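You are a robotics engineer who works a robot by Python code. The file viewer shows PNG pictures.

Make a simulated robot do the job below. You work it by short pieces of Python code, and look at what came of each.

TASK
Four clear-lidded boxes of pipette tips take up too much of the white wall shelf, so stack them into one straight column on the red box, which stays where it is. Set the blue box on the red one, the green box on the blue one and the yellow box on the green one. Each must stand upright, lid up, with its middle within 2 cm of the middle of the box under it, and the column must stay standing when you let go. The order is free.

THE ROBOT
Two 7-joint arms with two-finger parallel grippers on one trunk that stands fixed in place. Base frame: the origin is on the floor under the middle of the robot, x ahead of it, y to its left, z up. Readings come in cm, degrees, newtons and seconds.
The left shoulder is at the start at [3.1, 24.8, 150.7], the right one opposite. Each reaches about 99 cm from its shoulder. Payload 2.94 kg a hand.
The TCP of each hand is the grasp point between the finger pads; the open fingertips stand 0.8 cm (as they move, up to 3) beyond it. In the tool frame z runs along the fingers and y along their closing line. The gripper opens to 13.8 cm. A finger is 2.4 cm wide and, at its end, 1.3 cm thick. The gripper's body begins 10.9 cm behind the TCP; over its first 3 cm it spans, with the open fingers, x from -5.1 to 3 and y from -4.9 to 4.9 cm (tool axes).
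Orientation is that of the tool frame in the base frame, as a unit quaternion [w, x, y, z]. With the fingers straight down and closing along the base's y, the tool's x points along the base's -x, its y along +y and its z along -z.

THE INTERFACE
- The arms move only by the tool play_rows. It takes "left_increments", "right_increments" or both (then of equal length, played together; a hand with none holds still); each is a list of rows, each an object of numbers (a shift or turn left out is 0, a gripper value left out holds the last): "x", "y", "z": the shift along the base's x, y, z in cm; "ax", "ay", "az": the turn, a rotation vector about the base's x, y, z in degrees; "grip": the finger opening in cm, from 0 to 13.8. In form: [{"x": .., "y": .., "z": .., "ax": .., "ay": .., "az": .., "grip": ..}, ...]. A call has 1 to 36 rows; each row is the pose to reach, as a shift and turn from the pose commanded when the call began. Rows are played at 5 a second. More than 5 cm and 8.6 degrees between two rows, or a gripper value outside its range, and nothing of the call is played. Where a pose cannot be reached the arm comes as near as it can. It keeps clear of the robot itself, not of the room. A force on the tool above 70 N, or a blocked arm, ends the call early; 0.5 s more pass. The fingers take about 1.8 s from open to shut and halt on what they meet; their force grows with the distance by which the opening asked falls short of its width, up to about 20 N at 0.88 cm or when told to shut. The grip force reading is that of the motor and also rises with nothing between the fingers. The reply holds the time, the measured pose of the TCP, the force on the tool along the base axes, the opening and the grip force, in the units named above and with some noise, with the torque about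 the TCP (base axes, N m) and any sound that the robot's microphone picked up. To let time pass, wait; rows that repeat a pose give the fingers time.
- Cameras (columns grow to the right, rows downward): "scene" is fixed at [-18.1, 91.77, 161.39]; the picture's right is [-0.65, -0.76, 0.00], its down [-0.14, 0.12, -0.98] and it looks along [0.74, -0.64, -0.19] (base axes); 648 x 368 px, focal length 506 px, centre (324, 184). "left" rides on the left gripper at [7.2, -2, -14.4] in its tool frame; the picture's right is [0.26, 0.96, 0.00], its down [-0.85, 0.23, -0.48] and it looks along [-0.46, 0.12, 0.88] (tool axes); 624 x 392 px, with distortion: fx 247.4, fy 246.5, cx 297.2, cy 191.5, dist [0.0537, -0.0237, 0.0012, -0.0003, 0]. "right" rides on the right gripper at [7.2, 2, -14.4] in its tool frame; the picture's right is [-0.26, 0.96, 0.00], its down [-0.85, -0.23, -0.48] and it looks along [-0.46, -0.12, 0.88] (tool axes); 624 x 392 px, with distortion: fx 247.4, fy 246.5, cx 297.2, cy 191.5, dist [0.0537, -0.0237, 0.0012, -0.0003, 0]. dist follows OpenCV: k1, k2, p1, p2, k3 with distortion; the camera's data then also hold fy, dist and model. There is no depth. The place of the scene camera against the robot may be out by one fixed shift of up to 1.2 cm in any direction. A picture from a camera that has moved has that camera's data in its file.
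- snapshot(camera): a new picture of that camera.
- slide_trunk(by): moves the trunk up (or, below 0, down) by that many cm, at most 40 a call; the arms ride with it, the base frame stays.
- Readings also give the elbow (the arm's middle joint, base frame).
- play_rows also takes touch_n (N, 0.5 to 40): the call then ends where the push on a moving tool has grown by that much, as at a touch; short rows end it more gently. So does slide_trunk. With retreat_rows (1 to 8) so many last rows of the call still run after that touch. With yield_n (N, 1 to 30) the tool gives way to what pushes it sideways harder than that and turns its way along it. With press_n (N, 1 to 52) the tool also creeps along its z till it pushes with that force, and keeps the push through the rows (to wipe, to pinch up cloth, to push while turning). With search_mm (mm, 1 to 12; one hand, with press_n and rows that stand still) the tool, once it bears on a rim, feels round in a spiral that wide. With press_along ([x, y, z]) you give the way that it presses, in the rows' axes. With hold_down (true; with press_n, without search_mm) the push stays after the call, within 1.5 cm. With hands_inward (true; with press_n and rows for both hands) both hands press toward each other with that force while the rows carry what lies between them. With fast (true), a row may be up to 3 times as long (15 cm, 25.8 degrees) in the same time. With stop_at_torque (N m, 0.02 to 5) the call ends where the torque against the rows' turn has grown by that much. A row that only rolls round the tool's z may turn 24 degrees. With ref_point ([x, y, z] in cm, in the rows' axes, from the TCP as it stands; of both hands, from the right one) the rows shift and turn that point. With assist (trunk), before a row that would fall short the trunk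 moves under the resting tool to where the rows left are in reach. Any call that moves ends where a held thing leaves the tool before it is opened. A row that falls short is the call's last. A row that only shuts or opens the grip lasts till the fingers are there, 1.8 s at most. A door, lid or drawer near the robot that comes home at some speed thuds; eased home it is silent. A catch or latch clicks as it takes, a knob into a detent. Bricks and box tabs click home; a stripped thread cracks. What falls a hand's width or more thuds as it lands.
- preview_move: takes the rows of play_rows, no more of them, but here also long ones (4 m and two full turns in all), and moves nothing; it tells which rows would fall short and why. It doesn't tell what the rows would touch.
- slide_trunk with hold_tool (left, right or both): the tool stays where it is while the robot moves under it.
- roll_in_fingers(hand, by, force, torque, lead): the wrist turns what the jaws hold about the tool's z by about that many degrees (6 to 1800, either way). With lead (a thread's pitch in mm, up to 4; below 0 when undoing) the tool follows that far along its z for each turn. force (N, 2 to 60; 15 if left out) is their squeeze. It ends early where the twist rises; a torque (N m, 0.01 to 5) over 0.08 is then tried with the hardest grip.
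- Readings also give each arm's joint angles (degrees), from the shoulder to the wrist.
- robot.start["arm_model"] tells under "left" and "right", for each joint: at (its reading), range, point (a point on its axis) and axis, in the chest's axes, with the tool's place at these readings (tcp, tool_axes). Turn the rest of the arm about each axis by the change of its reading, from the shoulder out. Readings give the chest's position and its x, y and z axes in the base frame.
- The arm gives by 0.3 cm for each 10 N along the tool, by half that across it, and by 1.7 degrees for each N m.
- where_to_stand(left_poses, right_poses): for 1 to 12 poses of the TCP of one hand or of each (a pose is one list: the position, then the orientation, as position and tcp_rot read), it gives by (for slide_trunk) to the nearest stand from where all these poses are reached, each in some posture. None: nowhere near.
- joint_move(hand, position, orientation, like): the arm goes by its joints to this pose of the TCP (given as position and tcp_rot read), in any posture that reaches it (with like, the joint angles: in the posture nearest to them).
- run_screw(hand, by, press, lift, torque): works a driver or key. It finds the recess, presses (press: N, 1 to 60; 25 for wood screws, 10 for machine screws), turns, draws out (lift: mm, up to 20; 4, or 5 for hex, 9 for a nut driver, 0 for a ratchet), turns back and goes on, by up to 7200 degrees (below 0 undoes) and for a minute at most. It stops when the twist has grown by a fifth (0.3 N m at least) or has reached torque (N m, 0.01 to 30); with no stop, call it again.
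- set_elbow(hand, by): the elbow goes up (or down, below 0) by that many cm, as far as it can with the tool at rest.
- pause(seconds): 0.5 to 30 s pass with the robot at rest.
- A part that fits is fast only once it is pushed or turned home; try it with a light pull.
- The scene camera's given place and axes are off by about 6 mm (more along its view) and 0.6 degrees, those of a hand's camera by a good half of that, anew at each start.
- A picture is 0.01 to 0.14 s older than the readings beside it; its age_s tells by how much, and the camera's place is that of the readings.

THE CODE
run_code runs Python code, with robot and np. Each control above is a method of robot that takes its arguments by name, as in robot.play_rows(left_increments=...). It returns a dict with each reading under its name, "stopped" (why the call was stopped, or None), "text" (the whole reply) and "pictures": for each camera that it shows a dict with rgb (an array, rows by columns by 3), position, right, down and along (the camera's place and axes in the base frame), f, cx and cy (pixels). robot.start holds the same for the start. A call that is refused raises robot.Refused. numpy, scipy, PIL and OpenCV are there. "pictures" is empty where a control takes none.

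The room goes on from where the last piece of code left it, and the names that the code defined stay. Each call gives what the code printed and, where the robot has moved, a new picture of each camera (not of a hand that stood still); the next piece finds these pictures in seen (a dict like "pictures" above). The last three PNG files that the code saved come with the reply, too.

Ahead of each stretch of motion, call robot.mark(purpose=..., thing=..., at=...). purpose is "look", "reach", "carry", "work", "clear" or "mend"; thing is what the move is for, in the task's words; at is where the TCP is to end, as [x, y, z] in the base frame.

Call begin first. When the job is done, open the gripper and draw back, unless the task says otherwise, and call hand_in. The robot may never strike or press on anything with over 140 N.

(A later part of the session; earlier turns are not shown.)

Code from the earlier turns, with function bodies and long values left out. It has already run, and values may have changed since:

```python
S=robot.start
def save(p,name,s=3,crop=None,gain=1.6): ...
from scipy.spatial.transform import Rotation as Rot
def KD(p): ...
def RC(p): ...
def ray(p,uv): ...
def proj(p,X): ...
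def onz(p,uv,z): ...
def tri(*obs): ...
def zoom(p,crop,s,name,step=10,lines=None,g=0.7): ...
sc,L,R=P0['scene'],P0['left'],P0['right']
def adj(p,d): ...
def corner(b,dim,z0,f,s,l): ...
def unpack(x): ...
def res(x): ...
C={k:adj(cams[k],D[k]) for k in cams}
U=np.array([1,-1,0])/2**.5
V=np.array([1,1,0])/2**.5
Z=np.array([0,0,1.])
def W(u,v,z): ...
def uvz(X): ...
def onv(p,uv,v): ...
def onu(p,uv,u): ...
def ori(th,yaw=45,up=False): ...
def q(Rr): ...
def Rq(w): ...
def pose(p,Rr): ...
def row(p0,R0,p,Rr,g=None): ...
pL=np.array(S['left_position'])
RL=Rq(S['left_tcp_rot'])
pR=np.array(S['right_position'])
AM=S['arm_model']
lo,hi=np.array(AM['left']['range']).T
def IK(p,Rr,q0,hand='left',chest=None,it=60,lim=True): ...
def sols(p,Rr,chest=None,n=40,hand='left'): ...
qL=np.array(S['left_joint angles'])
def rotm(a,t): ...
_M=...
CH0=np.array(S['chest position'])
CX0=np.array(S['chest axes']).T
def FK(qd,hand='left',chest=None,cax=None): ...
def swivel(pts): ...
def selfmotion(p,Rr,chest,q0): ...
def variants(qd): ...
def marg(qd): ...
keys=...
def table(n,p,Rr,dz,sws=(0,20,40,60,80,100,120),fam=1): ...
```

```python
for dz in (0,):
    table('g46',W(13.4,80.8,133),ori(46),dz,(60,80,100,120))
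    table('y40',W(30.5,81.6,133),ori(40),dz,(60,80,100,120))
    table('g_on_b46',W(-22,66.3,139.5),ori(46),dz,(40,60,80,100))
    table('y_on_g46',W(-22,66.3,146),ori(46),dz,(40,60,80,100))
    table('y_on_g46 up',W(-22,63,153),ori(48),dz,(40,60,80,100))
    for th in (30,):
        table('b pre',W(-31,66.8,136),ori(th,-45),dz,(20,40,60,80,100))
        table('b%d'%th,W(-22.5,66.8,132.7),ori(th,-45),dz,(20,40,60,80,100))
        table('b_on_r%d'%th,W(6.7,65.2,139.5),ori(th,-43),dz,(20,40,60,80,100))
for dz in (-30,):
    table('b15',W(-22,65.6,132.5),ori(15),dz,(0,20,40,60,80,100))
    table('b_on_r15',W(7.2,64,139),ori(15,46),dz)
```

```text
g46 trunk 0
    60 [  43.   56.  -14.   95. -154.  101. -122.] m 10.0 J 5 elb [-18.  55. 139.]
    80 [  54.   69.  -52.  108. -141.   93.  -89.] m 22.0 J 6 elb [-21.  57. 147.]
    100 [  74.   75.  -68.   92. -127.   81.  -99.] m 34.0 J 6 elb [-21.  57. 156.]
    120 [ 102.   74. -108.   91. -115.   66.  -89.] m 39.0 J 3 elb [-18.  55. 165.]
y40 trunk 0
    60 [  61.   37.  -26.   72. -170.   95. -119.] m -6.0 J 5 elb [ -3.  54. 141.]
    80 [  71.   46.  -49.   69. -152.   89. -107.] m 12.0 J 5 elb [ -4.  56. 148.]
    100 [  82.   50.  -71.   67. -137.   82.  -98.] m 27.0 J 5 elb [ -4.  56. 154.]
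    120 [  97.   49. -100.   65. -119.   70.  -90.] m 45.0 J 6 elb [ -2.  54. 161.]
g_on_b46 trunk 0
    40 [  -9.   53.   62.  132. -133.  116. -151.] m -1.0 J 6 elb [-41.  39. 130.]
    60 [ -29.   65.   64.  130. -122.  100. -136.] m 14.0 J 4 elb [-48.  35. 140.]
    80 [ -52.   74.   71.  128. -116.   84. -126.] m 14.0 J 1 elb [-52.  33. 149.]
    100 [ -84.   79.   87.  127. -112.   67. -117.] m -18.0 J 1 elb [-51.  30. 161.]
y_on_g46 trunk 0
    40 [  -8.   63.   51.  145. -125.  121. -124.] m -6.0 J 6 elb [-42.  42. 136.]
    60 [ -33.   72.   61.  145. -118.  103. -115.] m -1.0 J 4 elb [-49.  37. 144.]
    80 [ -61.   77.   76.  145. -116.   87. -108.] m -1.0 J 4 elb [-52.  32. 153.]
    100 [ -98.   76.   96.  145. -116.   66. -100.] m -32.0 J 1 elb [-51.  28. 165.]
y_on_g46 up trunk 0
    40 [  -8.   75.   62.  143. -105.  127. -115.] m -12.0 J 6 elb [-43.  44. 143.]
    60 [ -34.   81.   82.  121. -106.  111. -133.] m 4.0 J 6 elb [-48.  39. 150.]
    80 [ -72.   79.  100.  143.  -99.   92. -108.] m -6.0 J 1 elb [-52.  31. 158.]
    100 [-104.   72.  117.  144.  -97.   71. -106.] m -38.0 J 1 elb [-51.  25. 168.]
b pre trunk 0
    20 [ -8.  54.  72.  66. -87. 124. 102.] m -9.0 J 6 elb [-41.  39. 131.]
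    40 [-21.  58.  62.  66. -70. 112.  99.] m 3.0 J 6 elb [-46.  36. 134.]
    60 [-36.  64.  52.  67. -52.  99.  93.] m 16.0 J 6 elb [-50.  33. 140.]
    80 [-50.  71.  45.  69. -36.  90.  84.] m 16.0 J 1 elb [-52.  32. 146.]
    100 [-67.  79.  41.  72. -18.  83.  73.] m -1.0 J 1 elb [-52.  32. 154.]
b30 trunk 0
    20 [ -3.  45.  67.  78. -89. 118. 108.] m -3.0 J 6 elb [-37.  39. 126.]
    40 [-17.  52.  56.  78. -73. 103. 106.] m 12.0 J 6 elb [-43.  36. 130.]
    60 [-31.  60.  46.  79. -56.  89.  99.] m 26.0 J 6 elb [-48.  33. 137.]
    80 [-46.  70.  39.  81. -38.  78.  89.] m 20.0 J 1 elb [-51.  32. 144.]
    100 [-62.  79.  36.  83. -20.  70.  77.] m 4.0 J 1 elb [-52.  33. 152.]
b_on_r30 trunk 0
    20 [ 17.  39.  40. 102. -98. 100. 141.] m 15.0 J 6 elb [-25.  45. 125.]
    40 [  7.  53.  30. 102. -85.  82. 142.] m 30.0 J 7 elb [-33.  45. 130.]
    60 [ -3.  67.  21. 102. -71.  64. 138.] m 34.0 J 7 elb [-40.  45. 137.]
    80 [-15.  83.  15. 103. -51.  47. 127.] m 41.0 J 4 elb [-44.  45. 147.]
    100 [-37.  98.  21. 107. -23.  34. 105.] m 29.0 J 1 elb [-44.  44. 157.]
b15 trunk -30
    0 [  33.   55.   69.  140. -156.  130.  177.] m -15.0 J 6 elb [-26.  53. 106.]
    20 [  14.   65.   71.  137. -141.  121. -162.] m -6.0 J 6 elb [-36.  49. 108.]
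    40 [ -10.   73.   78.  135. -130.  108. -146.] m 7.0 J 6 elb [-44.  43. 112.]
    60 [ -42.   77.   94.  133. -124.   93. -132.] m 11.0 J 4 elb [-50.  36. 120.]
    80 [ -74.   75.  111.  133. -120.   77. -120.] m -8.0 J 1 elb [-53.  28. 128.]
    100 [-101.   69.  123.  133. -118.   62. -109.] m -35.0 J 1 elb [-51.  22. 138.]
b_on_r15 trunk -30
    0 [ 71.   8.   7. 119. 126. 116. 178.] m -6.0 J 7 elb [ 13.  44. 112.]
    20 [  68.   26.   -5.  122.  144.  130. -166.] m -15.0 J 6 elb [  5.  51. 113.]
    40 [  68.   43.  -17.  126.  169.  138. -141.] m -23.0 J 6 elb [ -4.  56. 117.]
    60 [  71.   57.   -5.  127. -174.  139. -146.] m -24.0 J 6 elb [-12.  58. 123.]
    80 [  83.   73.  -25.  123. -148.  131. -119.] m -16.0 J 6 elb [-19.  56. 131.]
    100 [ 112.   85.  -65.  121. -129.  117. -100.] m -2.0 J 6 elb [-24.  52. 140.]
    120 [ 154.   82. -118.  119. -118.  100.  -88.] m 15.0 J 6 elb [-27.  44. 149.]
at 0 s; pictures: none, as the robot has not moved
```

```python
def IKs(p,Rr,sw,q0,chest=None,it=80):
    qd=np.array(q0,float);Rt=Rr.as_matrix()
    for _ in range(it):
        t,Rm,pts,axs=FK(qd,chest=chest);s0=swivel(pts)
        e=np.r_[p-t,30*Rot.from_matrix(Rt@Rm.T).as_rotvec(),0.3*((sw-s0+180)%360-180)]
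        if np.linalg.norm(e)<0.05: break
        J=np.r_[np.cross(axs,t-pts).T,30*axs.T]
        g=[]
        for i in range(7):
            pp=pts.copy(); pp[i+1:]+=np.cross(axs[i],pts[i+1:]-pts[i])*1e-3
            g.append(0.3*((swivel(pp)-s0+180)%360-180)/1e-3)
        J=np.r_[J,[g]]
        dq=np.degrees(J.T@np.linalg.solve(J@J.T+1*np.eye(7),e));dq*=min(1,12/np.abs(dq).max());qd=qd+dq
    return qd,np.linalg.norm(e)
def table(n,p,Rr,dz,sws=(20,40,60,80,100,120),q0=[-20,60,50,115,-120,90,-130]):
    ch=CH0+[0,0,dz];print(n,'trunk',dz)
    qm,e=IKs(p,Rr,70,q0,ch)
    for sw in sws:
        qd,e=IKs(p,Rr,sw,qm,ch)
        if e>0.2: print('   ',sw,'none');continue
        qd=(qd+180)%360-180;m=np.minimum(qd-lo,hi-qd)
        print('   ',sw,qd.round(0),'m',m.min().round(0),'J',m.argmin()+1,'elb',uvz(FK(qd,chest=ch)[2][3]).round(0))
qg=[54,67,-35,91,-138,92,-112]
for dz in (0,):
    table('g46',W(13.4,80.8,133),ori(46),dz,(60,80,100,120),qg)
    table('y40',W(30.5,81.6,133),ori(40),dz,(60,80,100,120),qg)
    table('g_on_b46',W(-22,66.3,139.5),ori(46),dz,(40,60,80,100))
    table('y_on_g40',W(-22,66.3,146),ori(40),dz,(40,60,80,100))
    for th in (15,28):
        table('b%d'%th,W(-22,65.6,132.5),ori(th),dz,(20,40,60,80))
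        table('b_lift%d'%th,W(-22,65.6,140.5),ori(th),dz,(20,40,60,80))
        table('b_mid%d'%th,W(-7,65.6,140.5),ori(th),dz,(20,40,60,80,100))
        table('b_on_r%d'%th,W(7.2,64,139),ori(th,46),dz,q0=qg)
        table('retreat%d'%th,W(7.2,56,142),ori(th,46),dz,q0=qg)
```

```text
g46 trunk 0
    60 [  43.   55.  -13.   95. -155.  101. -123.] m 9.0 J 5 elb [-18.  55. 138.]
    80 [  53.   67.  -36.   93. -140.   93. -110.] m 22.0 J 6 elb [-21.  57. 147.]
    100 [  74.   75.  -68.   92. -127.   81.  -99.] m 34.0 J 6 elb [-21.  57. 156.]
    120 [ 101.   75. -107.   91. -116.   67.  -90.] m 40.0 J 3 elb [-18.  55. 165.]
y40 trunk 0
    60 [  61.   38.  -26.   72. -170.   95. -119.] m -6.0 J 5 elb [ -3.  54. 141.]
    80 [  70.   46.  -48.   69. -153.   90. -108.] m 11.0 J 5 elb [ -4.  56. 147.]
    100 [  82.   50.  -73.   67. -136.   81.  -98.] m 28.0 J 5 elb [ -4.  56. 154.]
    120 [  96.   49.  -99.   65. -120.   71.  -90.] m 44.0 J 6 elb [ -2.  55. 161.]
g_on_b46 trunk 0
    40 [ -10.   54.   62.  132. -133.  115. -151.] m -0.0 J 6 elb [-42.  39. 131.]
    60 [ -29.   65.   63.  130. -123.  100. -137.] m 14.0 J 4 elb [-48.  35. 139.]
    80 [ -53.   74.   71.  128. -116.   84. -126.] m 13.0 J 1 elb [-52.  32. 150.]
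    100 [ -85.   79.   87.  127. -112.   66. -117.] m -19.0 J 1 elb [-51.  30. 161.]
y_on_g40 trunk 0
    40 [  -8.   61.   66.  132. -130.  117. -148.] m -2.0 J 6 elb [-42.  41. 135.]
    60 [ -31.   70.   71.  130. -120.  101. -135.] m 14.0 J 4 elb [-49.  36. 143.]
    80 [ -59.   76.   83.  129. -114.   84. -125.] m 7.0 J 1 elb [-52.  32. 153.]
    100 [ -93.   77.  101.  128. -110.   66. -117.] m -27.0 J 1 elb [-51.  28. 164.]
b15 trunk 0
    20 [ -17.    6.   61.  145. -154.   65. -178.] m -6.0 J 7 elb [-28.  16. 115.]
    40 [ -30.   20.   52.  146. -160.   63. -156.] m -2.0 J 4 elb [-39.  16. 120.]
    60 [ -40.   36.   47.  147. -167.   63. -134.] m -3.0 J 5 elb [-47.  19. 128.]
    80 [ -50.   52.   44.  147. -173.   65. -112.] m -9.0 J 5 elb [-52.  23. 138.]
b_lift15 trunk 0
    20 [  -9.   19.   69.  149. -151.   85. -174.] m -5.0 J 4 elb [-30.  26. 116.]
    40 [ -23.   32.   63.  149. -151.   79. -155.] m -5.0 J 4 elb [-41.  25. 122.]
    60 [ -37.   45.   60.  148. -153.   75. -135.] m -4.0 J 4 elb [-49.  24. 132.]
    80 [ -52.   58.   61.  148. -156.   71. -114.] m -4.0 J 4 elb [-53.  25. 143.]
b_mid15 trunk 0
    20 [   4.   21.   35.  154.  176.   97. -164.] m -12.0 J 5 elb [-23.  34. 116.]
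    40 [  -0.   39.   29.  153. -179.  102. -145.] m -15.0 J 5 elb [-32.  38. 122.]
    60 [  -4.   58.   24.  152. -172.  105. -125.] m -8.0 J 5 elb [-38.  43. 131.]
    80 [  -6.   76.   18.  150. -165.  105. -105.] m -6.0 J 4 elb [-41.  46. 142.]
    100 [  -3.   95.    8.  149. -157.  102.  -85.] m -5.0 J 4 elb [-41.  47. 154.]
b_on_r15 trunk 0
    20 [  16.   17.    3.  147.  145.  103. -157.] m -3.0 J 4 elb [-13.  36. 117.]
    40 [  20.   34.   -4.  146.  154.  114. -142.] m -2.0 J 4 elb [-19.  45. 123.]
    60 [  28.   51.  -15.  144.  168.  122. -122.] m -7.0 J 6 elb [-23.  51. 131.]
    80 [  42.   66.  -32.  141. -175.  125. -100.] m -11.0 J 5 elb [-23.  56. 142.]
    100 [  67.   75.  -63.  139. -159.  122.  -76.] m -7.0 J 6 elb [-21.  57. 154.]
    120 [  99.   73. -102.  136. -146.  114.  -55.] m 1.0 J 6 elb [-17.  56. 164.]
retreat15 trunk 0
    20 [  21.   13.   -9.  157.  130.  115. -166.] m -13.0 J 4 elb [ -9.  36. 117.]
    40 [  28.   30.  -14.  156.  140.  131. -152.] m -16.0 J 6 elb [-13.  45. 123.]
    60 [  38.   46.  -22.  154.  158.  142. -132.] m -27.0 J 6 elb [-16.  53. 133.]
    80 [  54.   59.  -38.  150. -174.  145. -101.] m -30.0 J 6 elb [-16.  57. 144.]
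    100 [  78.   66.  -66.  145. -148.  138.  -68.] m -23.0 J 6 elb [-14.  58. 156.]
    120 [ 105.   64.  -99.  143. -132.  126.  -45.] m -11.0 J 6 elb [-11.  55. 167.]
b28 trunk 0
    20 [ -10.   17.   65.  145. -153.   90. -176.] m -4.0 J 7 elb [-30.  25. 116.]
    40 [ -23.   30.   58.  144. -150.   84. -157.] m -0.0 J 4 elb [-40.  24. 122.]
    60 [ -36.   44.   53.  143. -149.   78. -138.] m 1.0 J 4 elb [-48.  24. 130.]
    80 [ -50.   58.   53.  143. -150.   72. -118.] m 1.0 J 4 elb [-53.  26. 141.]
b_lift28 trunk 0
    20 [  -2.   32.   70.  146. -148.  108. -171.] m -2.0 J 4 elb [-32.  35. 120.]
    40 [ -17.   43.   65.  144. -141.   99. -153.] m 0.0 J 4 elb [-42.  32. 126.]
    60 [ -34.   54.   65.  143. -137.   88. -136.] m 1.0 J 4 elb [-49.  30. 135.]
    80 [ -54.   65.   69.  142. -136.   77. -119.] m 2.0 J 4 elb [-53.  28. 146.]
b_mid28 trunk 0
    20 [  15.   27.   39.  151. -178.  118. -167.] m -14.0 J 5 elb [-20.  41. 120.]
    40 [   9.   45.   33.  148. -165.  118. -145.] m -4.0 J 4 elb [-30.  44. 126.]
    60 [   4.   63.   28.  145. -153.  113. -124.] m -1.0 J 4 elb [-37.  46. 135.]
    80 [  -3.   81.   24.  143. -143.  105. -104.] m 1.0 J 4 elb [-41.  47. 146.]
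    100 [ -15.  100.   26.  141. -136.   94.  -87.] m 3.0 J 4 elb [-41.  46. 158.]
b_on_r28 trunk 0
    20 [  26.   18.    9.  144.  153.  119. -162.] m -4.0 J 6 elb [-10.  41. 120.]
    40 [  28.   36.    2.  142.  169.  126. -142.] m -11.0 J 6 elb [-16.  48. 126.]
    60 [  34.   53.   -9.  138. -172.  128. -119.] m -13.0 J 6 elb [-21.  53. 135.]
    80 [  46.   69.  -28.  135. -154.  123.  -95.] m -8.0 J 6 elb [-24.  56. 145.]
    100 [  73.   80.  -62.  134. -140.  112.  -75.] m 3.0 J 6 elb [-23.  56. 157.]
    120 [ 109.   78. -107.  132. -131.   99.  -59.] m 12.0 J 4 elb [-20.  54. 168.]
retreat28 trunk 0
    20 [  31.   13.   -0.  155.  134.  132. -174.] m -17.0 J 6 elb [ -4.  40. 121.]
    40 [  36.   31.   -5.  153.  154.  144. -154.] m -29.0 J 6 elb [-10.  48. 127.]
    60 [  44.   48.  -13.  148. -175.  147. -122.] m -32.0 J 6 elb [-14.  54. 136.]
    80 [  58.   62.  -33.  143. -147.  140.  -88.] m -25.0 J 6 elb [-17.  57. 147.]
    100 [  83.   72.  -64.  141. -129.  126.  -65.] m -11.0 J 6 elb [-17.  57. 159.]
    120 [ 114.   72. -101.  140. -120.  110.  -50.] m 4.0 J 4 elb [-16.  53. 171.]
at 0 s; pictures: none, as the robot has not moved
```

```python
zoom(sc,(360,0,500,130),9,'a.png',g=0.55)
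def tool2base(p,Rr,x): return np.array(p)+Rr.apply(x)
print('right cam px',proj(C['sc'],R['position']),'left cam px',proj(C['sc'],L['position']))
print('tcp px',proj(C['sc'],pL),proj(C['sc'],pR))
# finger geometry from left camera: pad corners on plane y=+-6.9 (tool)
def ontool(p,uv,pp,Rr,ax,val):
    o,d=ray(p,uv);o=Rr.inv().apply(o-pp);d=Rr.inv().apply(d);return o+d*(val-o[ax])/d[ax]
for n,uv,y in [('tipA',(575/3,410/3),-6.9),('tipB',(570/3,515/3),-6.9),('d0',(493/3,463/3),-6.9),('m1',(468/3,480/3),-6.9),('m0',(322/3,585/3),-6.9),('m0b',(340/3,722/3),-6.9)]:
    print(n,ontool(L,uv,pL,RL,1,y))
for n,uv in [('prox0',(262/3,602/3)),('prox1',(415/3,875/3)),('knuckle',(165/3,565/3)),('knuckle_out',(63/3,585/3))]:
    print(n,ontool(L,uv,pL,RL,0,1.2),ontool(L,uv,pL,RL,0,1.5))
def prev(p0,R0,way,**kw):
    return robot.preview_move(left_increments=[row(p0,R0,p,Rr) for p,Rr in way],**kw)['text']
Gp=W(13.4,80.8,133)
for mid in [(W(0,50,143),ori(75,25)),(W(-5,48,138),ori(80,20)),(W(5,52,143),ori(60,40)),(W(8,56,143),ori(46,45))]:
    print(prev(pL,RL,[mid,(W(13.4,70,143),ori(46)),(Gp,ori(46))]))
qp,e=IKs(W(13.4,68,144),ori(46),92,qg);print(qp,e)
for t in np.linspace(0,1,11):
    a,Rm,pts,_=FK(qL+(qp-qL)*t);print(round(t,1),'tcp',uvz(a).round(0),'wrist',uvz(pts[5]).round(0),'elb',uvz(pts[3]).round(0),'z',uvz(Rm[:,2]))
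```

```text
right cam px [[438.89  36.24]] left cam px [[492.23  -9.57]]
tcp px [[430.67 108.36]] [[412.19 111.09]]
tipA [ 1.3 -6.9  0.1]
tipB [-1.1  -6.9   0.22]
d0 [ 1.42 -6.9  -3.32]
m1 [ 1.44 -6.9  -4.09]
m0 [ 1.42 -6.9  -7.24]
m0b [-0.61 -6.9  -7.16]
prox0 [ 1.2  -7.38 -7.44] [ 1.5  -7.09 -7.81]
prox1 [  1.2   -4.29 -10.34] [  1.5   -4.17 -10.56]
knuckle [ 1.2  -8.53 -7.16] [ 1.5  -8.18 -7.54]
knuckle_out [ 1.2  -8.96 -7.8 ] [ 1.5  -8.59 -8.15]
left hand would fall short: row 3 (row 3: joint 1, 2 at its end (1 is at the shoulder); short by 2.6 cm and 0.0 degrees; another posture of the arm reaches the last pose; with assist the robot looks for a place from which the rows are in reach)
every row is in reach
left hand would fall short: row 3 (row 3: joint 1, 2 at its end (1 is at the shoulder); short by 2.5 cm and 0.0 degrees; another posture of the arm reaches the last pose; with assist the robot looks for a place from which the rows are in reach)
left hand would fall short: row 3 (row 3: joint 1, 2 at its end (1 is at the shoulder); short by 2.6 cm and 0.0 degrees; another posture of the arm reaches the last pose; with assist the robot looks for a place from which the rows are in reach)
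[  78.64   76.36  -54.81  109.73 -120.83  104.5   -92.87] 0.0002744111877046812
0.0 tcp [ -7.  43. 158.] wrist [ -7.  43. 184.] elb [-39.  42. 170.] z [ 0. -0. -1.]
0.1 tcp [ -7.  46. 156.] wrist [ -8.  45. 182.] elb [-39.  43. 168.] z [ 0.03  0.05 -1.  ]
0.2 tcp [ -6.  50. 154.] wrist [ -7.  47. 180.] elb [-39.  45. 165.] z [ 0.04  0.1  -0.99]
0.3 tcp [ -5.  53. 152.] wrist [ -6.  49. 177.] elb [-38.  47. 163.] z [ 0.04  0.15 -0.99]
0.4 tcp [ -4.  56. 150.] wrist [ -4.  51. 175.] elb [-37.  49. 162.] z [ 0.03  0.21 -0.98]
0.5 tcp [ -2.  59. 148.] wrist [ -2.  52. 172.] elb [-35.  51. 160.] z [ 0.02  0.27 -0.96]
0.6 tcp [  1.  61. 146.] wrist [  0.  53. 170.] elb [-32.  52. 159.] z [ 0.01  0.34 -0.94]
0.7 tcp [  4.  64. 145.] wrist [  4.  53. 168.] elb [-30.  54. 158.] z [-0.    0.42 -0.91]
0.8 tcp [  7.  65. 144.] wrist [  7.  52. 166.] elb [-27.  55. 158.] z [-0.01  0.51 -0.86]
0.9 tcp [ 10.  67. 144.] wrist [ 10.  51. 164.] elb [-24.  56. 158.] z [-0.01  0.6  -0.8 ]
1.0 tcp [ 13.  68. 144.] wrist [ 13.  50. 162.] elb [-21.  57. 159.] z [ 0.    0.69 -0.72]
at 0 s; pictures: scene, a.png
```

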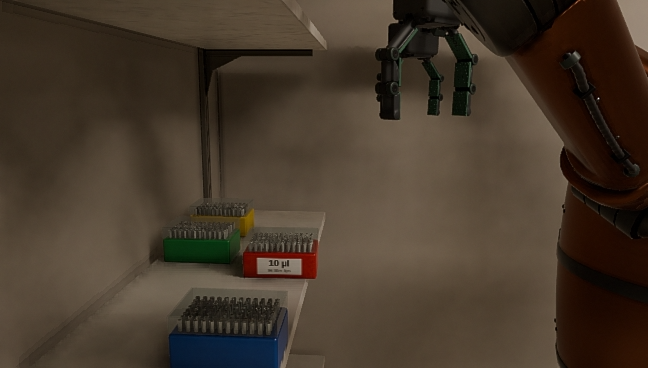

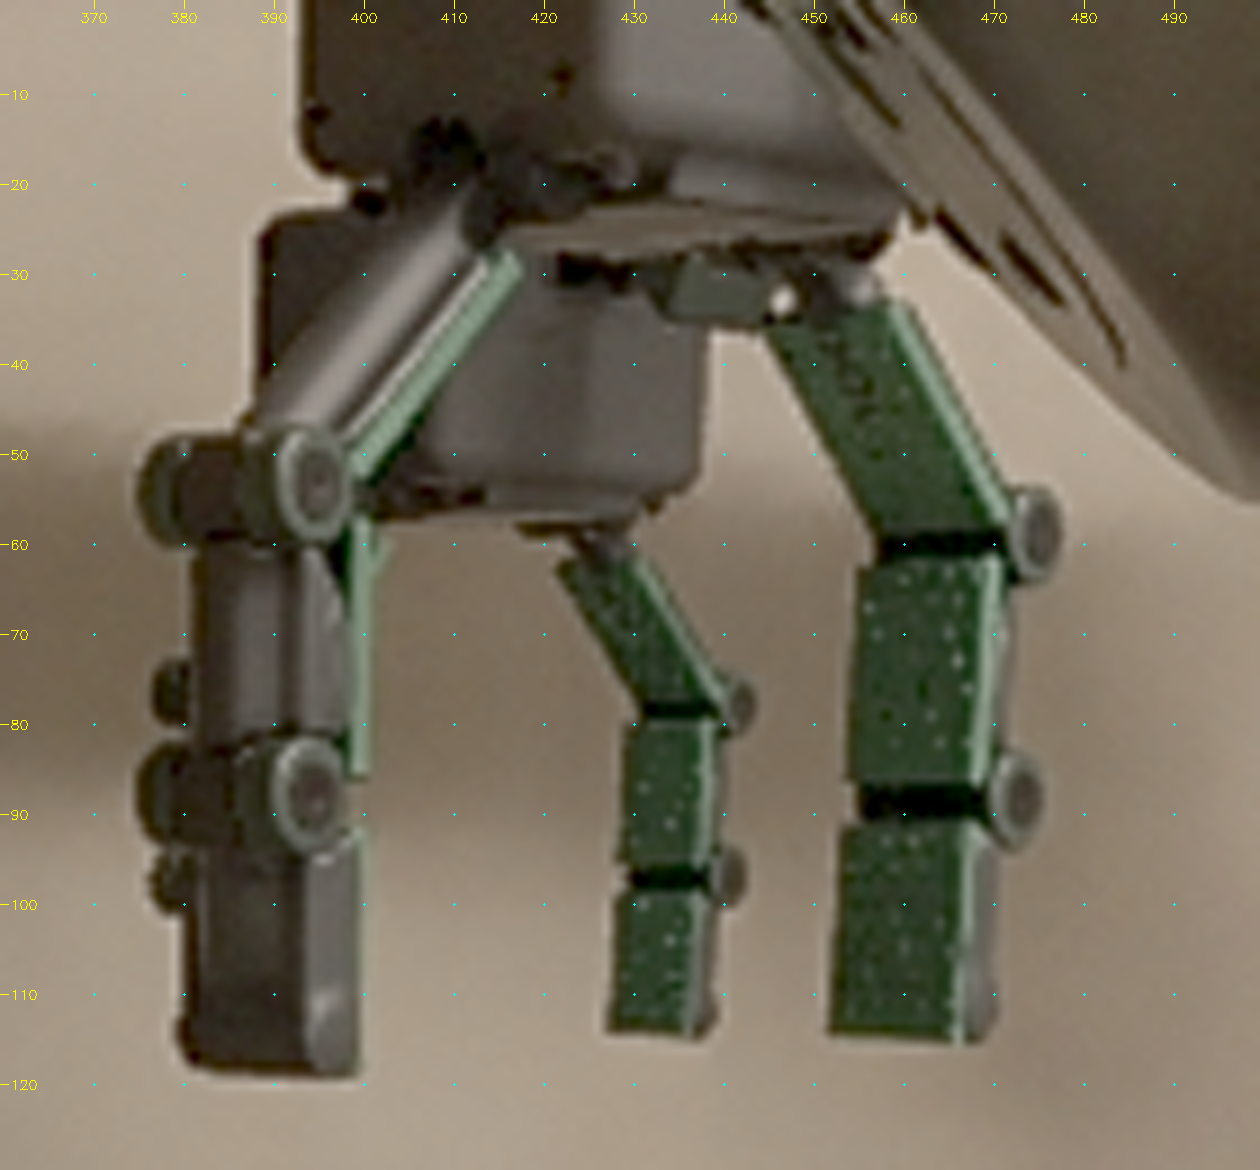

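```python
def edge_d(X,ev,ez):
    a=uvz(X);return np.hypot(max(ev-a[1],0),a[2]-ez)
for tp,th,sw in [(W(6,60,143),50,85),(W(10,62,143),48,85),(W(8,60,142),46,85)]:
    qp,e=IKs(tp,ori(th),sw,[54,70,-30,110,-125,100,-110]);print(uvz(tp),th,qp.round(0),round(e,2))
    for t in np.linspace(0,1,6):
        a,Rm,pts,_=FK(qL+(qp-qL)*t);print('  ',round(t,1),'tcp',uvz(a).round(0),'wrist',uvz(pts[5]).round(0),'elb',uvz(pts[3]).round(0),'d upper',edge_d(pts[5],60.6,171).round(1),edge_d(pts[3],60.6,171).round(1))
```

```text
[  6.  60. 143.] 50 [  63.   81.  -33.  126. -114.  115.  -88.] 0.01
   0.0 tcp [ -7.  43. 158.] wrist [ -7.  43. 184.] elb [-39.  42. 170.] d upper 22.2 18.9
   0.2 tcp [ -7.  48. 154.] wrist [ -7.  45. 179.] elb [-39.  45. 166.] d upper 17.5 16.6
   0.4 tcp [ -6.  52. 149.] wrist [ -5.  47. 175.] elb [-37.  48. 162.] d upper 14.5 15.4
   0.6 tcp [ -3.  56. 146.] wrist [ -2.  47. 170.] elb [-35.  51. 159.] d upper 13.8 15.2
   0.8 tcp [  1.  58. 144.] wrist [  2.  46. 166.] elb [-31.  54. 157.] d upper 15.6 15.7
   1.0 tcp [  6.  60. 143.] wrist [  6.  43. 163.] elb [-26.  56. 156.] d upper 19.0 16.2
[ 10.  62. 143.] 48 [  67.   75.  -39.  121. -120.  115.  -89.] 0.0
   0.0 tcp [ -7.  43. 158.] wrist [ -7.  43. 184.] elb [-39.  42. 170.] d upper 22.2 18.9
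   0.2 tcp [ -7.  49. 154.] wrist [ -7.  46. 179.] elb [-39.  45. 165.] d upper 16.7 16.3
   0.4 tcp [ -5.  54. 149.] wrist [ -5.  48. 174.] elb [-37.  49. 161.] d upper 12.8 15.2
   0.6 tcp [ -2.  58. 146.] wrist [ -0.  49. 170.] elb [-33.  52. 158.] d upper 11.9 15.4
   0.8 tcp [  4.  61. 143.] wrist [  5.  48. 166.] elb [-28.  55. 156.] d upper 14.1 16.1
   1.0 tcp [ 10.  62. 143.] wrist [ 10.  45. 162.] elb [-22.  57. 155.] d upper 18.1 16.3
[  8.  60. 142.] 46 [  64.   76.  -36.  127. -120.  118.  -86.] 0.02
   0.0 tcp [ -7.  43. 158.] wrist [ -7.  43. 184.] elb [-39.  42. 170.] d upper 22.2 18.9
   0.2 tcp [ -8.  48. 153.] wrist [ -7.  45. 179.] elb [-39.  45. 165.] d upper 17.0 16.4
   0.4 tcp [ -6.  53. 148.] wrist [ -4.  47. 173.] elb [-37.  49. 161.] d upper 13.9 15.3
   0.6 tcp [ -3.  56. 145.] wrist [ -1.  47. 168.] elb [-33.  52. 158.] d upper 14.0 15.7
   0.8 tcp [  2.  59. 143.] wrist [  4.  45. 164.] elb [-29.  55. 155.] d upper 16.8 16.6
   1.0 tcp [  8.  60. 142.] wrist [  8.  42. 160.] elb [-23.  57. 154.] d upper 21.2 17.3
at 0 s; pictures: none, as the robot has not moved
```

```python
def fend(pts,axs):
    return pts[4]+axs[4]*((pts[5]-pts[4])@axs[4])
def boxd(P,lo_,hi_):
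    a=np.c_[P@U,P@V,P[:,2]];d=np.maximum(np.maximum(np.array(lo_)-a,a-np.array(hi_)),0);return np.linalg.norm(d,axis=1).min()
OBS={'upper':((-60,60.6,170.2),(50.3,92,172.3)),'shelf':((-60,60.6,127.3),(50.3,92,129.4)),'wall':((-100,91,0),(100,100,300)),
     'red':((2.8,59,129),(11.6,71.5,135.9)),'blue':((-26.2,60.7,129),(-17.8,72.9,135.9))}
def armpts(qd,chest=None):
    t,Rm,pts,axs=FK(qd,chest=chest);fe=fend(pts,axs)
    return np.r_[np.linspace(pts[2],pts[3],5),np.linspace(pts[3],pts[4],3),np.linspace(pts[4],fe,7),np.linspace(fe,pts[5],3),np.linspace(pts[5],t-Rm[:,2]*16,3)],t,pts,fe
def clr(qd,chest=None):
    P,t,pts,fe=armpts(qd,chest)
    return 'tcp %s wr %s fe %s elb %s '%(uvz(t).round(0),uvz(pts[5]).round(0),uvz(fe).round(0),uvz(pts[3]).round(0))+' '.join('%s %.1f'%(k,boxd(P,*OBS[k])) for k in OBS)
print(clr(qL))
for tp,th,yaw,sw in [(W(0,58,141),55,45,85),(W(6,60,142),48,45,92),(W(0,56,140),60,35,85)]:
    qp,e=IKs(tp,ori(th,yaw),sw,[54,70,-30,110,-125,100,-110]);print(uvz(tp),th,qp.round(0),round(e,2))
    for t in np.linspace(0,1,6): print('  ',clr(qL+(qp-qL)*t))
print('fetch')
for p,th in [((13.4,70,143),46),((13.4,80.8,133),46),((13.4,80.8,137),46),((13.4,80.8,133),40),((-5,76,139),44),((30.5,81.6,133),36)]:
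    for sw in (70,90,110):
        qp,e=IKs(W(*p),ori(th),sw,[54,70,-30,100,-125,100,-110]);print(sw,qp.round(0),clr(qp))
```

```text
tcp [ -7.  43. 158.] wr [ -7.  43. 184.] fe [ -8.  49. 184.] elb [-39.  42. 170.] upper 15.2 shelf 42.9 wall 42.0 red 42.8 blue 38.4
[  0.  58. 141.] 55 [  45.   89.  -17.  131. -106.  110.  -89.] 0.0
   tcp [ -7.  43. 158.] wr [ -7.  43. 184.] fe [ -8.  49. 184.] elb [-39.  42. 170.] upper 15.2 shelf 42.9 wall 42.0 red 42.8 blue 38.4
   tcp [ -7.  47. 154.] wr [ -7.  44. 179.] fe [ -8.  51. 180.] elb [-39.  44. 167.] upper 12.0 shelf 40.2 wall 40.5 red 37.7 blue 35.9
   tcp [ -7.  50. 150.] wr [ -5.  45. 175.] fe [ -6.  51. 176.] elb [-38.  47. 164.] upper 9.9 shelf 37.0 wall 39.7 red 32.8 blue 32.7
   tcp [ -6.  54. 146.] wr [ -4.  45. 170.] fe [ -4.  51. 172.] elb [-37.  49. 161.] upper 9.3 shelf 33.3 wall 39.5 red 28.2 blue 29.4
   tcp [ -3.  56. 143.] wr [ -2.  44. 166.] fe [ -2.  50. 169.] elb [-35.  51. 158.] upper 10.1 shelf 29.9 wall 38.2 red 24.2 blue 25.5
   tcp [  0.  58. 141.] wr [  0.  43. 162.] fe [  0.  49. 166.] elb [-33.  53. 155.] upper 12.2 shelf 26.9 wall 37.4 red 21.0 blue 21.8
[  6.  60. 142.] 48 [  71.   84.  -46.  128. -113.  109.  -83.] 0.0
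   tcp [ -7.  43. 158.] wr [ -7.  43. 184.] fe [ -8.  49. 184.] elb [-39.  42. 170.] upper 15.2 shelf 42.9 wall 42.0 red 42.8 blue 38.4
   tcp [ -7.  48. 153.] wr [ -7.  45. 179.] fe [ -8.  52. 180.] elb [-39.  45. 166.] upper 11.1 shelf 39.6 wall 39.4 red 37.0 blue 35.4
   tcp [ -6.  52. 149.] wr [ -5.  47. 174.] fe [ -6.  53. 175.] elb [-38.  48. 163.] upper 8.3 shelf 35.9 wall 38.2 red 31.4 blue 31.6
   tcp [ -3.  56. 145.] wr [ -1.  47. 169.] fe [ -2.  53. 172.] elb [-35.  51. 160.] upper 7.8 shelf 32.5 wall 37.9 red 26.3 blue 27.9
   tcp [  1.  58. 143.] wr [  2.  45. 165.] fe [  2.  51. 168.] elb [-31.  53. 159.] upper 9.3 shelf 29.1 wall 36.6 red 22.5 blue 24.7
   tcp [  6.  60. 142.] wr [  6.  43. 161.] fe [  7.  48. 165.] elb [-26.  55. 158.] upper 10.6 shelf 27.0 wall 35.8 red 20.4 blue 23.2
[  0.  56. 140.] 60 [  34.   92.   -7.  132. -100.  103.  -99.] 0.01
   tcp [ -7.  43. 158.] wr [ -7.  43. 184.] fe [ -8.  49. 184.] elb [-39.  42. 170.] upper 15.2 shelf 42.9 wall 42.0 red 42.8 blue 38.4
   tcp [ -7.  46. 154.] wr [ -6.  44. 179.] fe [ -7.  50. 180.] elb [-39.  44. 167.] upper 12.3 shelf 40.5 wall 40.7 red 37.8 blue 36.1
   tcp [ -6.  50. 150.] wr [ -6.  45. 175.] fe [ -6.  51. 176.] elb [-39.  46. 164.] upper 10.3 shelf 37.6 wall 40.1 red 33.1 blue 33.3
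   tcp [ -5.  52. 146.] wr [ -5.  45. 170.] fe [ -5.  51. 172.] elb [-38.  48. 161.] upper 9.7 shelf 34.2 wall 40.1 red 28.7 blue 30.4
   tcp [ -3.  54. 143.] wr [ -3.  44. 166.] fe [ -4.  50. 169.] elb [-37.  50. 158.] upper 10.4 shelf 30.6 wall 39.1 red 24.7 blue 26.9
   tcp [  0.  56. 140.] wr [ -2.  43. 162.] fe [ -2.  49. 165.] elb [-35.  51. 155.] upper 12.4 shelf 27.5 wall 38.4 red 21.4 blue 23.4
fetch
70 [  57.   63.  -23.  109. -139.  117. -109.] tcp [ 13.  70. 143.] wr [ 13.  52. 161.] fe [ 11.  57. 166.] elb [-18.  57. 147.] upper 5.9 shelf 18.2 wall 31.8 red 18.7 blue 11.9
90 [  74.   76.  -51.  108. -124.  103.  -96.] tcp [ 13.  70. 143.] wr [ 13.  52. 161.] fe [ 13.  57. 166.] elb [-21.  57. 157.] upper 5.6 shelf 25.2 wall 32.1 red 18.7 blue 21.7
110 [ 106.   80.  -93.  107. -112.   87.  -87.] tcp [ 13.  70. 143.] wr [ 13.  52. 161.] fe [ 14.  57. 166.] elb [-21.  54. 167.] upper 4.4 shelf 25.2 wall 32.1 red 18.7 blue 31.7
70 [  47.   61.  -23.   94. -147.   97. -116.] tcp [ 13.  81. 133.] wr [ 13.  63. 151.] fe [ 10.  67. 156.] elb [-20.  56. 143.] upper 14.6 shelf 13.9 wall 21.3 red 8.8 blue 8.0
90 [  62.   72.  -50.   92. -133.   87. -104.] tcp [ 13.  81. 133.] wr [ 13.  63. 151.] fe [ 12.  68. 156.] elb [-21.  57. 152.] upper 14.3 shelf 15.1 wall 21.3 red 8.8 blue 16.0
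110 [  88.   76.  -88.   91. -121.   74.  -94.] tcp [ 13.  81. 133.] wr [ 13.  63. 151.] fe [ 13.  68. 156.] elb [-20.  56. 161.] upper 10.1 shelf 15.1 wall 21.3 red 8.8 blue 24.6
70 [  51.   63.  -23.   93. -145.  100. -118.] tcp [ 13.  81. 137.] wr [ 13.  63. 155.] fe [ 10.  67. 160.] elb [-19.  57. 145.] upper 10.7 shelf 15.9 wall 21.3 red 12.7 blue 9.7
90 [  67.   74.  -51.   92. -130.   89. -106.] tcp [ 13.  81. 137.] wr [ 13.  63. 155.] fe [ 12.  67. 160.] elb [-21.  57. 154.] upper 10.3 shelf 19.1 wall 21.3 red 12.7 blue 18.2
110 [  93.   77.  -90.   91. -118.   75.  -96.] tcp [ 13.  81. 137.] wr [ 13.  63. 155.] fe [ 13.  68. 160.] elb [-20.  56. 163.] upper 7.6 shelf 19.1 wall 21.3 red 12.7 blue 27.1
70 [  44.   61.  -23.   98. -154.   97. -115.] tcp [ 13.  81. 133.] wr [ 13.  61. 150.] fe [ 11.  65. 154.] elb [-20.  56. 141.] upper 16.1 shelf 12.7 wall 22.5 red 7.6 blue 7.2
90 [  60.   72.  -49.   97. -141.   88. -101.] tcp [ 13.  81. 133.] wr [ 13.  61. 150.] fe [ 12.  65. 154.] elb [-21.  57. 150.] upper 15.7 shelf 13.9 wall 22.5 red 7.6 blue 15.0
110 [  85.   76.  -86.   96. -129.   76.  -88.] tcp [ 13.  81. 133.] wr [ 13.  61. 150.] fe [ 14.  65. 155.] elb [-20.  57. 160.] upper 11.1 shelf 13.9 wall 22.5 red 7.6 blue 23.6
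70 [  13.   77.   14.  115. -135.  100. -122.] tcp [ -5.  76. 139.] wr [ -5.  58. 157.] fe [ -8.  61. 161.] elb [-37.  50. 144.] upper 9.3 shelf 17.9 wall 26.5 red 16.2 blue 14.4
90 [  13.   94.    2.  114. -124.   86. -110.] tcp [ -5.  76. 139.] wr [ -5.  58. 157.] fe [ -7.  62. 161.] elb [-39.  49. 154.] upper 8.9 shelf 20.7 wall 26.5 red 16.2 blue 19.1
110 [ 142.  106. -143.  115. -120.   69.  -98.] tcp [ -5.  76. 139.] wr [ -5.  58. 157.] fe [ -6.  62. 162.] elb [-37.  47. 166.] upper 7.4 shelf 20.7 wall 26.5 red 16.2 blue 19.1
70 [  64.   42.  -37.   74. -166.   92. -112.] tcp [ 30.  82. 133.] wr [ 30.  61. 148.] fe [ 28.  64. 153.] elb [ -4.  55. 143.] upper 17.2 shelf 13.0 wall 22.3 red 8.5 blue 16.6
90 [  75.   48.  -60.   71. -149.   87. -100.] tcp [ 30.  82. 133.] wr [ 30.  61. 148.] fe [ 29.  65. 153.] elb [ -4.  56. 150.] upper 16.9 shelf 13.0 wall 22.4 red 14.6 blue 20.0
110 [  88.   50.  -85.   68. -133.   78.  -90.] tcp [ 30.  82. 133.] wr [ 30.  61. 148.] fe [ 30.  65. 153.] elb [ -3.  56. 157.] upper 13.9 shelf 13.0 wall 22.3 red 19.7 blue 26.3
at 0 s; pictures: none, as the robot has not moved
```

```python
from scipy.spatial.transform import Slerp
from scipy.interpolate import PchipInterpolator
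def dense(p0,R0,way,step=1.5):
    out=[];p,Rr=np.array(p0),R0
    for p1,R1 in way:
        n=int(max(np.linalg.norm(p1-p)/step,np.degrees((R1*Rr.inv()).magnitude())/3))+1
        sl=Slerp([0,1],Rot.concatenate([Rr,R1]))
        out+=[(p+(p1-p)*t,sl(t)) for t in np.arange(1,n+1)/n];p,Rr=p1,R1
    return out
def sim(q0,path,every=3,show=True):
    qd=np.array(q0,float);mn={k:99 for k in OBS}
    for i,(p,Rr) in enumerate(path):
        qd,e=IK(p,Rr,qd,it=30);P=armpts(qd)[0]
        for k in OBS: mn[k]=min(mn[k],boxd(P,*OBS[k]))
        if show and (i%every==0 or i==len(path)-1): print(qd.round(0),'e%.1f sw%.0f'%(e,swivel(FK(qd)[2])),clr(qd))
    print('min',{k:round(v,1) for k,v in mn.items()},'end e',round(e,2),qd.round(0));return qd
for mid in [(W(0,50,143),ori(75,25)),(W(-5,48,138),ori(80,20)),(W(5,52,143),ori(60,40))]:
    sim(qL,dense(pL,RL,[mid,(W(13.4,70,143),ori(46)),(Gp,ori(46))]),show=False)
A1=(W(2,59,141),ori(50,32))
q1,e=IKs(*A1,84,[54,70,-30,110,-125,100,-110]);print(q1)
for t in np.linspace(0,1,6): print('  ',clr(qL+(q1-qL)*t))
q2=sim(q1,dense(*A1,[(W(9,68,141),ori(38,40)),(W(13.4,74,140),ori(34)),(Gp,ori(44))]),every=2)
```

```text
min {'upper': np.float64(4.7), 'shelf': np.float64(16.6), 'wall': np.float64(20.3), 'red': np.float64(10.1), 'blue': np.float64(31.4)} end e 2.75 [ -66.  147.   53.   81. -103.   56.  -91.]
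min {'upper': np.float64(5.8), 'shelf': np.float64(15.1), 'wall': np.float64(21.3), 'red': np.float64(8.8), 'blue': np.float64(11.2)} end e 0.0 [  53.   67.  -34.   93. -141.   93. -110.]
min {'upper': np.float64(4.7), 'shelf': np.float64(16.6), 'wall': np.float64(20.3), 'red': np.float64(10.1), 'blue': np.float64(31.4)} end e 2.75 [ -66.  147.   53.   81. -103.   56.  -91.]
[  34.02   89.54   -6.12  133.73 -110.67  102.26 -101.69]
   tcp [ -7.  43. 158.] wr [ -7.  43. 184.] fe [ -8.  49. 184.] elb [-39.  42. 170.] upper 15.2 shelf 42.9 wall 42.0 red 42.8 blue 38.4
   tcp [ -7.  47. 153.] wr [ -6.  44. 179.] fe [ -7.  50. 180.] elb [-39.  44. 167.] upper 12.2 shelf 40.2 wall 40.8 red 37.3 blue 35.9
   tcp [ -6.  51. 149.] wr [ -5.  44. 174.] fe [ -6.  51. 176.] elb [-38.  46. 164.] upper 10.3 shelf 37.0 wall 40.3 red 32.2 blue 32.7
   tcp [ -4.  54. 146.] wr [ -4.  44. 169.] fe [ -5.  50. 172.] elb [-38.  49. 160.] upper 10.0 shelf 33.1 wall 40.0 red 27.5 blue 29.5
   tcp [ -1.  57. 143.] wr [ -3.  44. 165.] fe [ -3.  50. 168.] elb [-36.  50. 157.] upper 11.1 shelf 29.4 wall 38.9 red 23.5 blue 25.5
   tcp [  2.  59. 141.] wr [ -2.  43. 161.] fe [ -2.  48. 165.] elb [-35.  52. 154.] upper 13.4 shelf 25.8 wall 38.3 red 20.3 blue 21.5
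[  37.   87.   -9.  133. -114.  104. -102.] e0.0 sw83 tcp [  3.  60. 141.] wr [ -1.  43. 160.] fe [ -1.  48. 165.] elb [-33.  53. 153.] upper 13.3 shelf 24.8 wall 37.6 red 19.5 blue 20.1
[  41.   83.  -14.  131. -121.  106. -102.] e0.0 sw82 tcp [  5.  62. 141.] wr [  2.  45. 159.] fe [  1.  49. 164.] elb [-31.  54. 152.] upper 12.9 shelf 23.2 wall 36.5 red 18.2 blue 17.8
[  45.   80.  -19.  128. -128.  108. -102.] e0.0 sw81 tcp [  6.  65. 141.] wr [  4.  46. 158.] fe [  3.  50. 163.] elb [-29.  55. 150.] upper 12.5 shelf 21.8 wall 35.5 red 17.0 blue 15.9
[  48.   77.  -22.  125. -134.  108. -102.] e0.0 sw80 tcp [  8.  67. 141.] wr [  6.  47. 157.] fe [  5.  51. 162.] elb [-27.  56. 150.] upper 12.2 shelf 20.7 wall 34.6 red 15.9 blue 14.6
[  50.   74.  -26.  122. -139.  109. -103.] e0.0 sw80 tcp [ 10.  69. 141.] wr [  8.  49. 156.] fe [  7.  53. 161.] elb [-25.  56. 149.] upper 11.8 shelf 19.9 wall 33.9 red 14.9 blue 13.6
[  51.   71.  -28.  118. -144.  108. -103.] e0.0 sw79 tcp [ 11.  71. 140.] wr [ 10.  50. 156.] fe [  9.  54. 161.] elb [-23.  57. 148.] upper 11.5 shelf 19.1 wall 32.9 red 14.0 blue 12.9
[  53.   69.  -30.  114. -148.  107. -104.] e0.0 sw79 tcp [ 13.  73. 140.] wr [ 12.  52. 155.] fe [ 11.  56. 160.] elb [-22.  57. 148.] upper 11.4 shelf 18.5 wall 31.2 red 13.4 blue 12.2
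[  53.   67.  -31.  110. -149.  105. -105.] e0.0 sw78 tcp [ 13.  75. 139.] wr [ 13.  54. 154.] fe [ 12.  58. 159.] elb [-21.  57. 147.] upper 11.5 shelf 17.9 wall 29.1 red 12.5 blue 11.7
[  52.   67.  -31.  105. -148.  101. -107.] e0.0 sw78 tcp [ 13.  77. 137.] wr [ 13.  57. 153.] fe [ 12.  61. 158.] elb [-21.  57. 146.] upper 12.4 shelf 17.3 wall 26.6 red 11.2 blue 11.1
[  51.   66.  -31.  100. -146.   98. -109.] e0.0 sw77 tcp [ 13.  79. 135.] wr [ 13.  60. 152.] fe [ 11.  64. 157.] elb [-21.  57. 146.] upper 13.6 shelf 16.1 wall 24.2 red 9.8 blue 10.5
[  50.   65.  -31.   95. -145.   94. -111.] e0.0 sw76 tcp [ 13.  81. 133.] wr [ 13.  62. 151.] fe [ 11.  67. 155.] elb [-21.  57. 145.] upper 15.0 shelf 14.7 wall 21.7 red 8.4 blue 9.9
min {'upper': np.float64(11.4), 'shelf': np.float64(14.7), 'wall': np.float64(21.7), 'red': np.float64(8.4), 'blue': np.float64(9.9)} end e 0.0 [  50.   65.  -31.   95. -145.   94. -111.]
at 0 s; pictures: none, as the robot has not moved
```

```python
from scipy.interpolate import CubicSpline
def spline(p0,R0,way,g0=None,dmax=3.0,amax=6.0,ramp=0.28,nmin=3):
    """way: list of (pos,Rot,grip or None); returns [(pos,Rot,grip)] one per row, eased"""
    Ps=np.array([p0]+[w[0] for w in way]);Rs=[R0]+[w[1] for w in way]
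    rv=np.array([np.degrees((r*R0.inv()).as_rotvec()) for r in Rs])
    gs=[g0]
    for w in way: gs.append(gs[-1] if len(w)<3 or w[2] is None else w[2])
    s=np.r_[0,np.cumsum(np.hypot(np.linalg.norm(np.diff(Ps,axis=0),axis=1)/dmax,0.6*np.linalg.norm(np.diff(rv,axis=0),axis=1)/amax))]
    Y=np.c_[Ps@U,Ps@V,Ps[:,2],rv,np.array([0 if g is None else g for g in gs])]
    f=PchipInterpolator(s,Y);ss=np.linspace(0,s[-1],600);y=f(ss)
    c=np.r_[0,np.cumsum(np.maximum(np.linalg.norm(np.diff(y[:,:3],axis=0),axis=1)/dmax,np.linalg.norm(np.diff(y[:,3:6],axis=0),axis=1)/amax)+1e-9)]
    n=max(nmin,int(np.ceil(c[-1]/(1-ramp))))
    tt=np.linspace(0,1,1001);vv=np.clip(np.minimum(tt,1-tt)/ramp,0,1);vv=0.5-0.5*np.cos(np.pi*vv);vv=0.12+0.88*vv;pr=np.r_[0,np.cumsum(vv[1:]+vv[:-1])];pr/=pr[-1]
    out=[]
    for k in range(1,n+1):
        yk=f(np.interp(np.interp(k/n,tt,pr)*c[-1],c,ss))
        out.append((W(*yk[:3]),Rot.from_rotvec(np.radians(yk[3:6]))*R0,None if g0 is None else float(np.clip(yk[6],0,13.8))))
    return out
ST=dict(p=pL.copy(),R=RL,g=13.8,q=qL.copy(),last=S)
def rows_of(path): return [row(ST['p'],ST['R'],*w) for w in path]
def check(path,every=3,show=True):
    print('rows',len(path));qq=sim(ST['q'],[(w[0],w[1]) for w in path],every,show)
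    print(robot.preview_move(left_increments=rows_of(path))['text']);return qq
def report(r):
    print('t',r['time_s'],'stopped',r['stopped'],'| tcp uvz',uvz(r['left_position']),'gap',r['left_finger_gap'],'gripF',r['left_grip_force'],'F',uvz(r['left_ft_force']),'T',uvz(r['left_ft_torque']))
    Rm=Rq(r['left_tcp_rot']).as_matrix();print('   pitch %.1f yaw %.1f yaxis-z %.3f'%(np.degrees(np.arcsin(-Rm[2,2])),np.degrees(np.arctan2(Rm[1,2],Rm[0,2])),Rm[2,1]),'q',r['left_joint angles'],'elb',uvz(r['left_elbow']),'chest',r['chest position'])
    for k in r:
        if k not in S and k not in('pictures',): print('   ',k,r[k])
def play(path,**kw):
    r=robot.play_rows(left_increments=rows_of(path),**kw)
    if r['stopped'] is None: ST['p'],ST['R']=np.array(path[-1][0]),path[-1][1]
    else: ST['p'],ST['R']=np.array(r['left_position']),Rq(r['left_tcp_rot'])
    if path[-1][2] is not None: ST['g']=path[-1][2]
    ST['q']=np.array(r['left_joint angles']);ST['last']=r;report(r);return r
path1=spline(ST['p'],ST['R'],[(W(-5.5,48,144),ori(77,13),None),(W(0.5,57.5,140.5),ori(54,30),13.0),(W(9,68,140.5),ori(38,41),None),(W(13.4,74,140),ori(34),11.6)],g0=13.8,dmax=3.2,amax=6.5)
qq=check(path1,2)
sim(qq,dense(path1[-1][0],path1[-1][1],[(Gp,ori(44))]),every=10)
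```

```text
rows 23
[  29.  118.   10.  114.  -46.  110. -143.] e0.0 sw91 tcp [ -7.  43. 158.] wr [ -7.  43. 184.] fe [ -8.  49. 184.] elb [-39.  42. 169.] upper 14.9 shelf 42.5 wall 41.9 red 42.5 blue 38.0
[  31.  114.    9.  117.  -49.  111. -139.] e0.0 sw87 tcp [ -7.  43. 156.] wr [ -7.  43. 182.] fe [ -8.  49. 182.] elb [-39.  44. 167.] upper 13.3 shelf 40.5 wall 41.8 red 40.8 blue 36.1
[  31.  101.   12.  121.  -57.  115. -129.] e0.0 sw74 tcp [ -7.  44. 152.] wr [ -8.  43. 178.] fe [ -8.  49. 178.] elb [-38.  48. 160.] upper 10.4 shelf 33.4 wall 40.6 red 37.1 blue 29.7
[  21.   92.   21.  127.  -69.  115. -124.] e0.0 sw69 tcp [ -6.  46. 147.] wr [ -8.  43. 172.] fe [ -8.  49. 173.] elb [-38.  50. 155.] upper 10.5 shelf 27.4 wall 39.4 red 32.1 blue 24.5
[  15.   86.   24.  130.  -82.  113. -120.] e0.0 sw67 tcp [ -5.  50. 143.] wr [ -8.  43. 168.] fe [ -9.  49. 169.] elb [-38.  50. 150.] upper 11.3 shelf 23.5 wall 39.3 red 27.9 blue 21.4
[  16.   87.   19.  133.  -94.  108. -114.] e0.0 sw73 tcp [ -2.  53. 141.] wr [ -7.  43. 164.] fe [ -7.  49. 167.] elb [-38.  50. 150.] upper 12.5 shelf 23.6 wall 39.4 red 24.6 blue 21.3
[  25.   89.    4.  134. -106.  103. -105.] e0.0 sw81 tcp [  0.  57. 140.] wr [ -3.  43. 161.] fe [ -4.  48. 165.] elb [-36.  51. 152.] upper 13.3 shelf 24.9 wall 38.8 red 21.0 blue 21.4
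[  39.   83.  -12.  131. -121.  107. -101.] e0.0 sw81 tcp [  4.  62. 141.] wr [  1.  44. 159.] fe [  1.  49. 163.] elb [-31.  54. 151.] upper 13.3 shelf 22.5 wall 36.6 red 17.9 blue 17.2
[  46.   76.  -21.  126. -135.  110. -102.] e0.0 sw80 tcp [  8.  67. 141.] wr [  6.  47. 157.] fe [  5.  51. 162.] elb [-27.  56. 149.] upper 12.8 shelf 20.0 wall 34.8 red 15.5 blue 13.8
[  51.   70.  -27.  119. -144.  109. -103.] e0.0 sw79 tcp [ 11.  71. 140.] wr [ 10.  50. 155.] fe [  9.  54. 161.] elb [-23.  57. 148.] upper 11.9 shelf 18.6 wall 33.3 red 13.9 blue 12.4
[  52.   68.  -30.  114. -149.  108. -104.] e0.0 sw78 tcp [ 13.  73. 140.] wr [ 13.  52. 155.] fe [ 11.  56. 160.] elb [-21.  57. 147.] upper 11.5 shelf 18.0 wall 31.1 red 13.3 blue 11.8
[  53.   67.  -30.  112. -150.  107. -105.] e0.0 sw78 tcp [ 13.  74. 140.] wr [ 13.  53. 154.] fe [ 12.  56. 160.] elb [-21.  57. 147.] upper 11.4 shelf 17.8 wall 30.3 red 13.2 blue 11.6
min {'upper': np.float64(10.3), 'shelf': np.float64(17.8), 'wall': np.float64(30.3), 'red': np.float64(13.2), 'blue': np.float64(11.6)} end e 0.01 [  53.   67.  -30.  112. -150.  107. -105.]
every row is in reach
[  52.   67.  -30.  110. -150.  105. -106.] e0.0 sw78 tcp [ 13.  75. 139.] wr [ 13.  54. 154.] fe [ 12.  58. 159.] elb [-21.  57. 147.] upper 11.5 shelf 17.5 wall 29.1 red 12.5 blue 11.3
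[  49.   65.  -29.   95. -146.   95. -112.] e0.0 sw76 tcp [ 13.  81. 133.] wr [ 13.  62. 151.] fe [ 11.  67. 155.] elb [-21.  57. 145.] upper 15.0 shelf 14.7 wall 21.7 red 8.4 blue 9.6
min {'upper': np.float64(11.5), 'shelf': np.float64(14.7), 'wall': np.float64(21.7), 'red': np.float64(8.4), 'blue': np.float64(9.6)} end e 0.0 [  49.   65.  -29.   95. -146.   95. -112.]
at 0 s; pictures: scene
```

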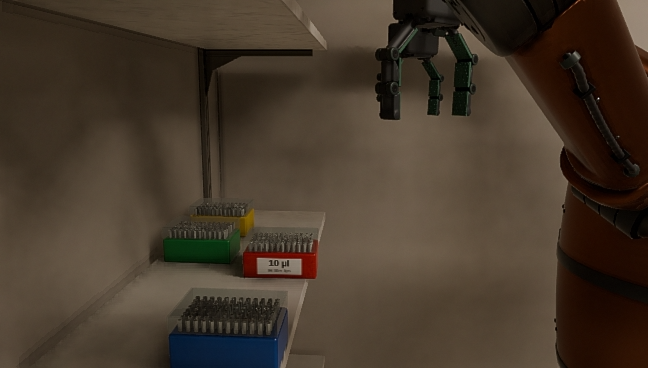

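```python
path1=spline(ST['p'],ST['R'],[(W(-5.3,48,145),ori(76,13),None),(W(0.5,57.5,141.2),ori(54,30),13.0),(W(6,64,141),ori(43,38),12.4)],g0=13.8,dmax=3.2,amax=6.5)
qq=check(path1,3)
robot.mark(purpose='reach',thing='green box',at=[float(a) for a in Gp])
r=play(path1)
print('pred',qq.round(1));print(clr(ST['q']))
```

```text
rows 17
[  29.  118.   10.  114.  -47.  110. -143.] e0.0 sw91 tcp [ -7.  43. 158.] wr [ -7.  43. 183.] fe [ -8.  49. 183.] elb [-39.  42. 169.] upper 14.8 shelf 42.4 wall 42.0 red 42.5 blue 37.9
[  33.  102.   11.  121.  -56.  115. -130.] e0.0 sw75 tcp [ -7.  44. 153.] wr [ -8.  43. 178.] fe [ -8.  49. 179.] elb [-38.  48. 161.] upper 10.7 shelf 34.4 wall 40.9 red 38.0 blue 30.5
[  19.   89.   23.  128.  -75.  115. -122.] e0.0 sw67 tcp [ -5.  48. 145.] wr [ -9.  43. 170.] fe [ -9.  49. 172.] elb [-38.  50. 153.] upper 10.9 shelf 25.5 wall 39.3 red 30.6 blue 22.8
[  17.   87.   19.  133.  -93.  108. -114.] e0.0 sw73 tcp [ -2.  53. 142.] wr [ -7.  42. 165.] fe [ -7.  48. 168.] elb [-38.  50. 151.] upper 12.4 shelf 24.1 wall 39.4 red 25.2 blue 21.7
[  35.   87.   -6.  132. -113.  104. -102.] e0.0 sw82 tcp [  2.  60. 141.] wr [ -1.  44. 161.] fe [ -1.  49. 165.] elb [-34.  53. 153.] upper 13.0 shelf 24.6 wall 37.7 red 19.9 blue 20.1
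[  44.   80.  -17.  129. -126.  109. -101.] e0.0 sw80 tcp [  6.  64. 141.] wr [  3.  45. 159.] fe [  3.  50. 163.] elb [-29.  55. 150.] upper 12.8 shelf 21.7 wall 35.7 red 17.5 blue 15.8
[  45.   79.  -18.  129. -127.  110. -101.] e0.0 sw80 tcp [  6.  64. 141.] wr [  4.  45. 159.] fe [  3.  50. 163.] elb [-29.  55. 150.] upper 12.8 shelf 21.5 wall 35.6 red 17.3 blue 15.6
min {'upper': np.float64(10.4), 'shelf': np.float64(21.5), 'wall': np.float64(35.6), 'red': np.float64(17.3), 'blue': np.float64(15.6)} end e 0.01 [  45.   79.  -18.  129. -127.  110. -101.]
every row is in reach
t 4.0 stopped None | tcp uvz [  6.14  64.04 140.93] gap 12.43 gripF 0.0 F [0.49 0.35 0.2 ] T [-0.01  0.02 -0.02]
   pitch 43.2 yaw 37.7 yaxis-z -0.002 q [-27.1, 137.8, 31.4, 122.1, -105.1, 64.6, -78.6] elb [-26.4   44.31 176.37] chest [-0.02, 0.12, 150.45]
    left joints allow a turn about the tool's z of [90.0, -250.0]
pred [  44.6   79.2  -17.7  128.7 -127.1  109.6 -100.9]
tcp [  6.  64. 141.] wr [  4.  45. 159.] fe [  6.  50. 163.] elb [-26.  44. 176.] upper 12.2 shelf 24.0 wall 38.7 red 17.4 blue 28.8
at 4 s; pictures: scene, left
```

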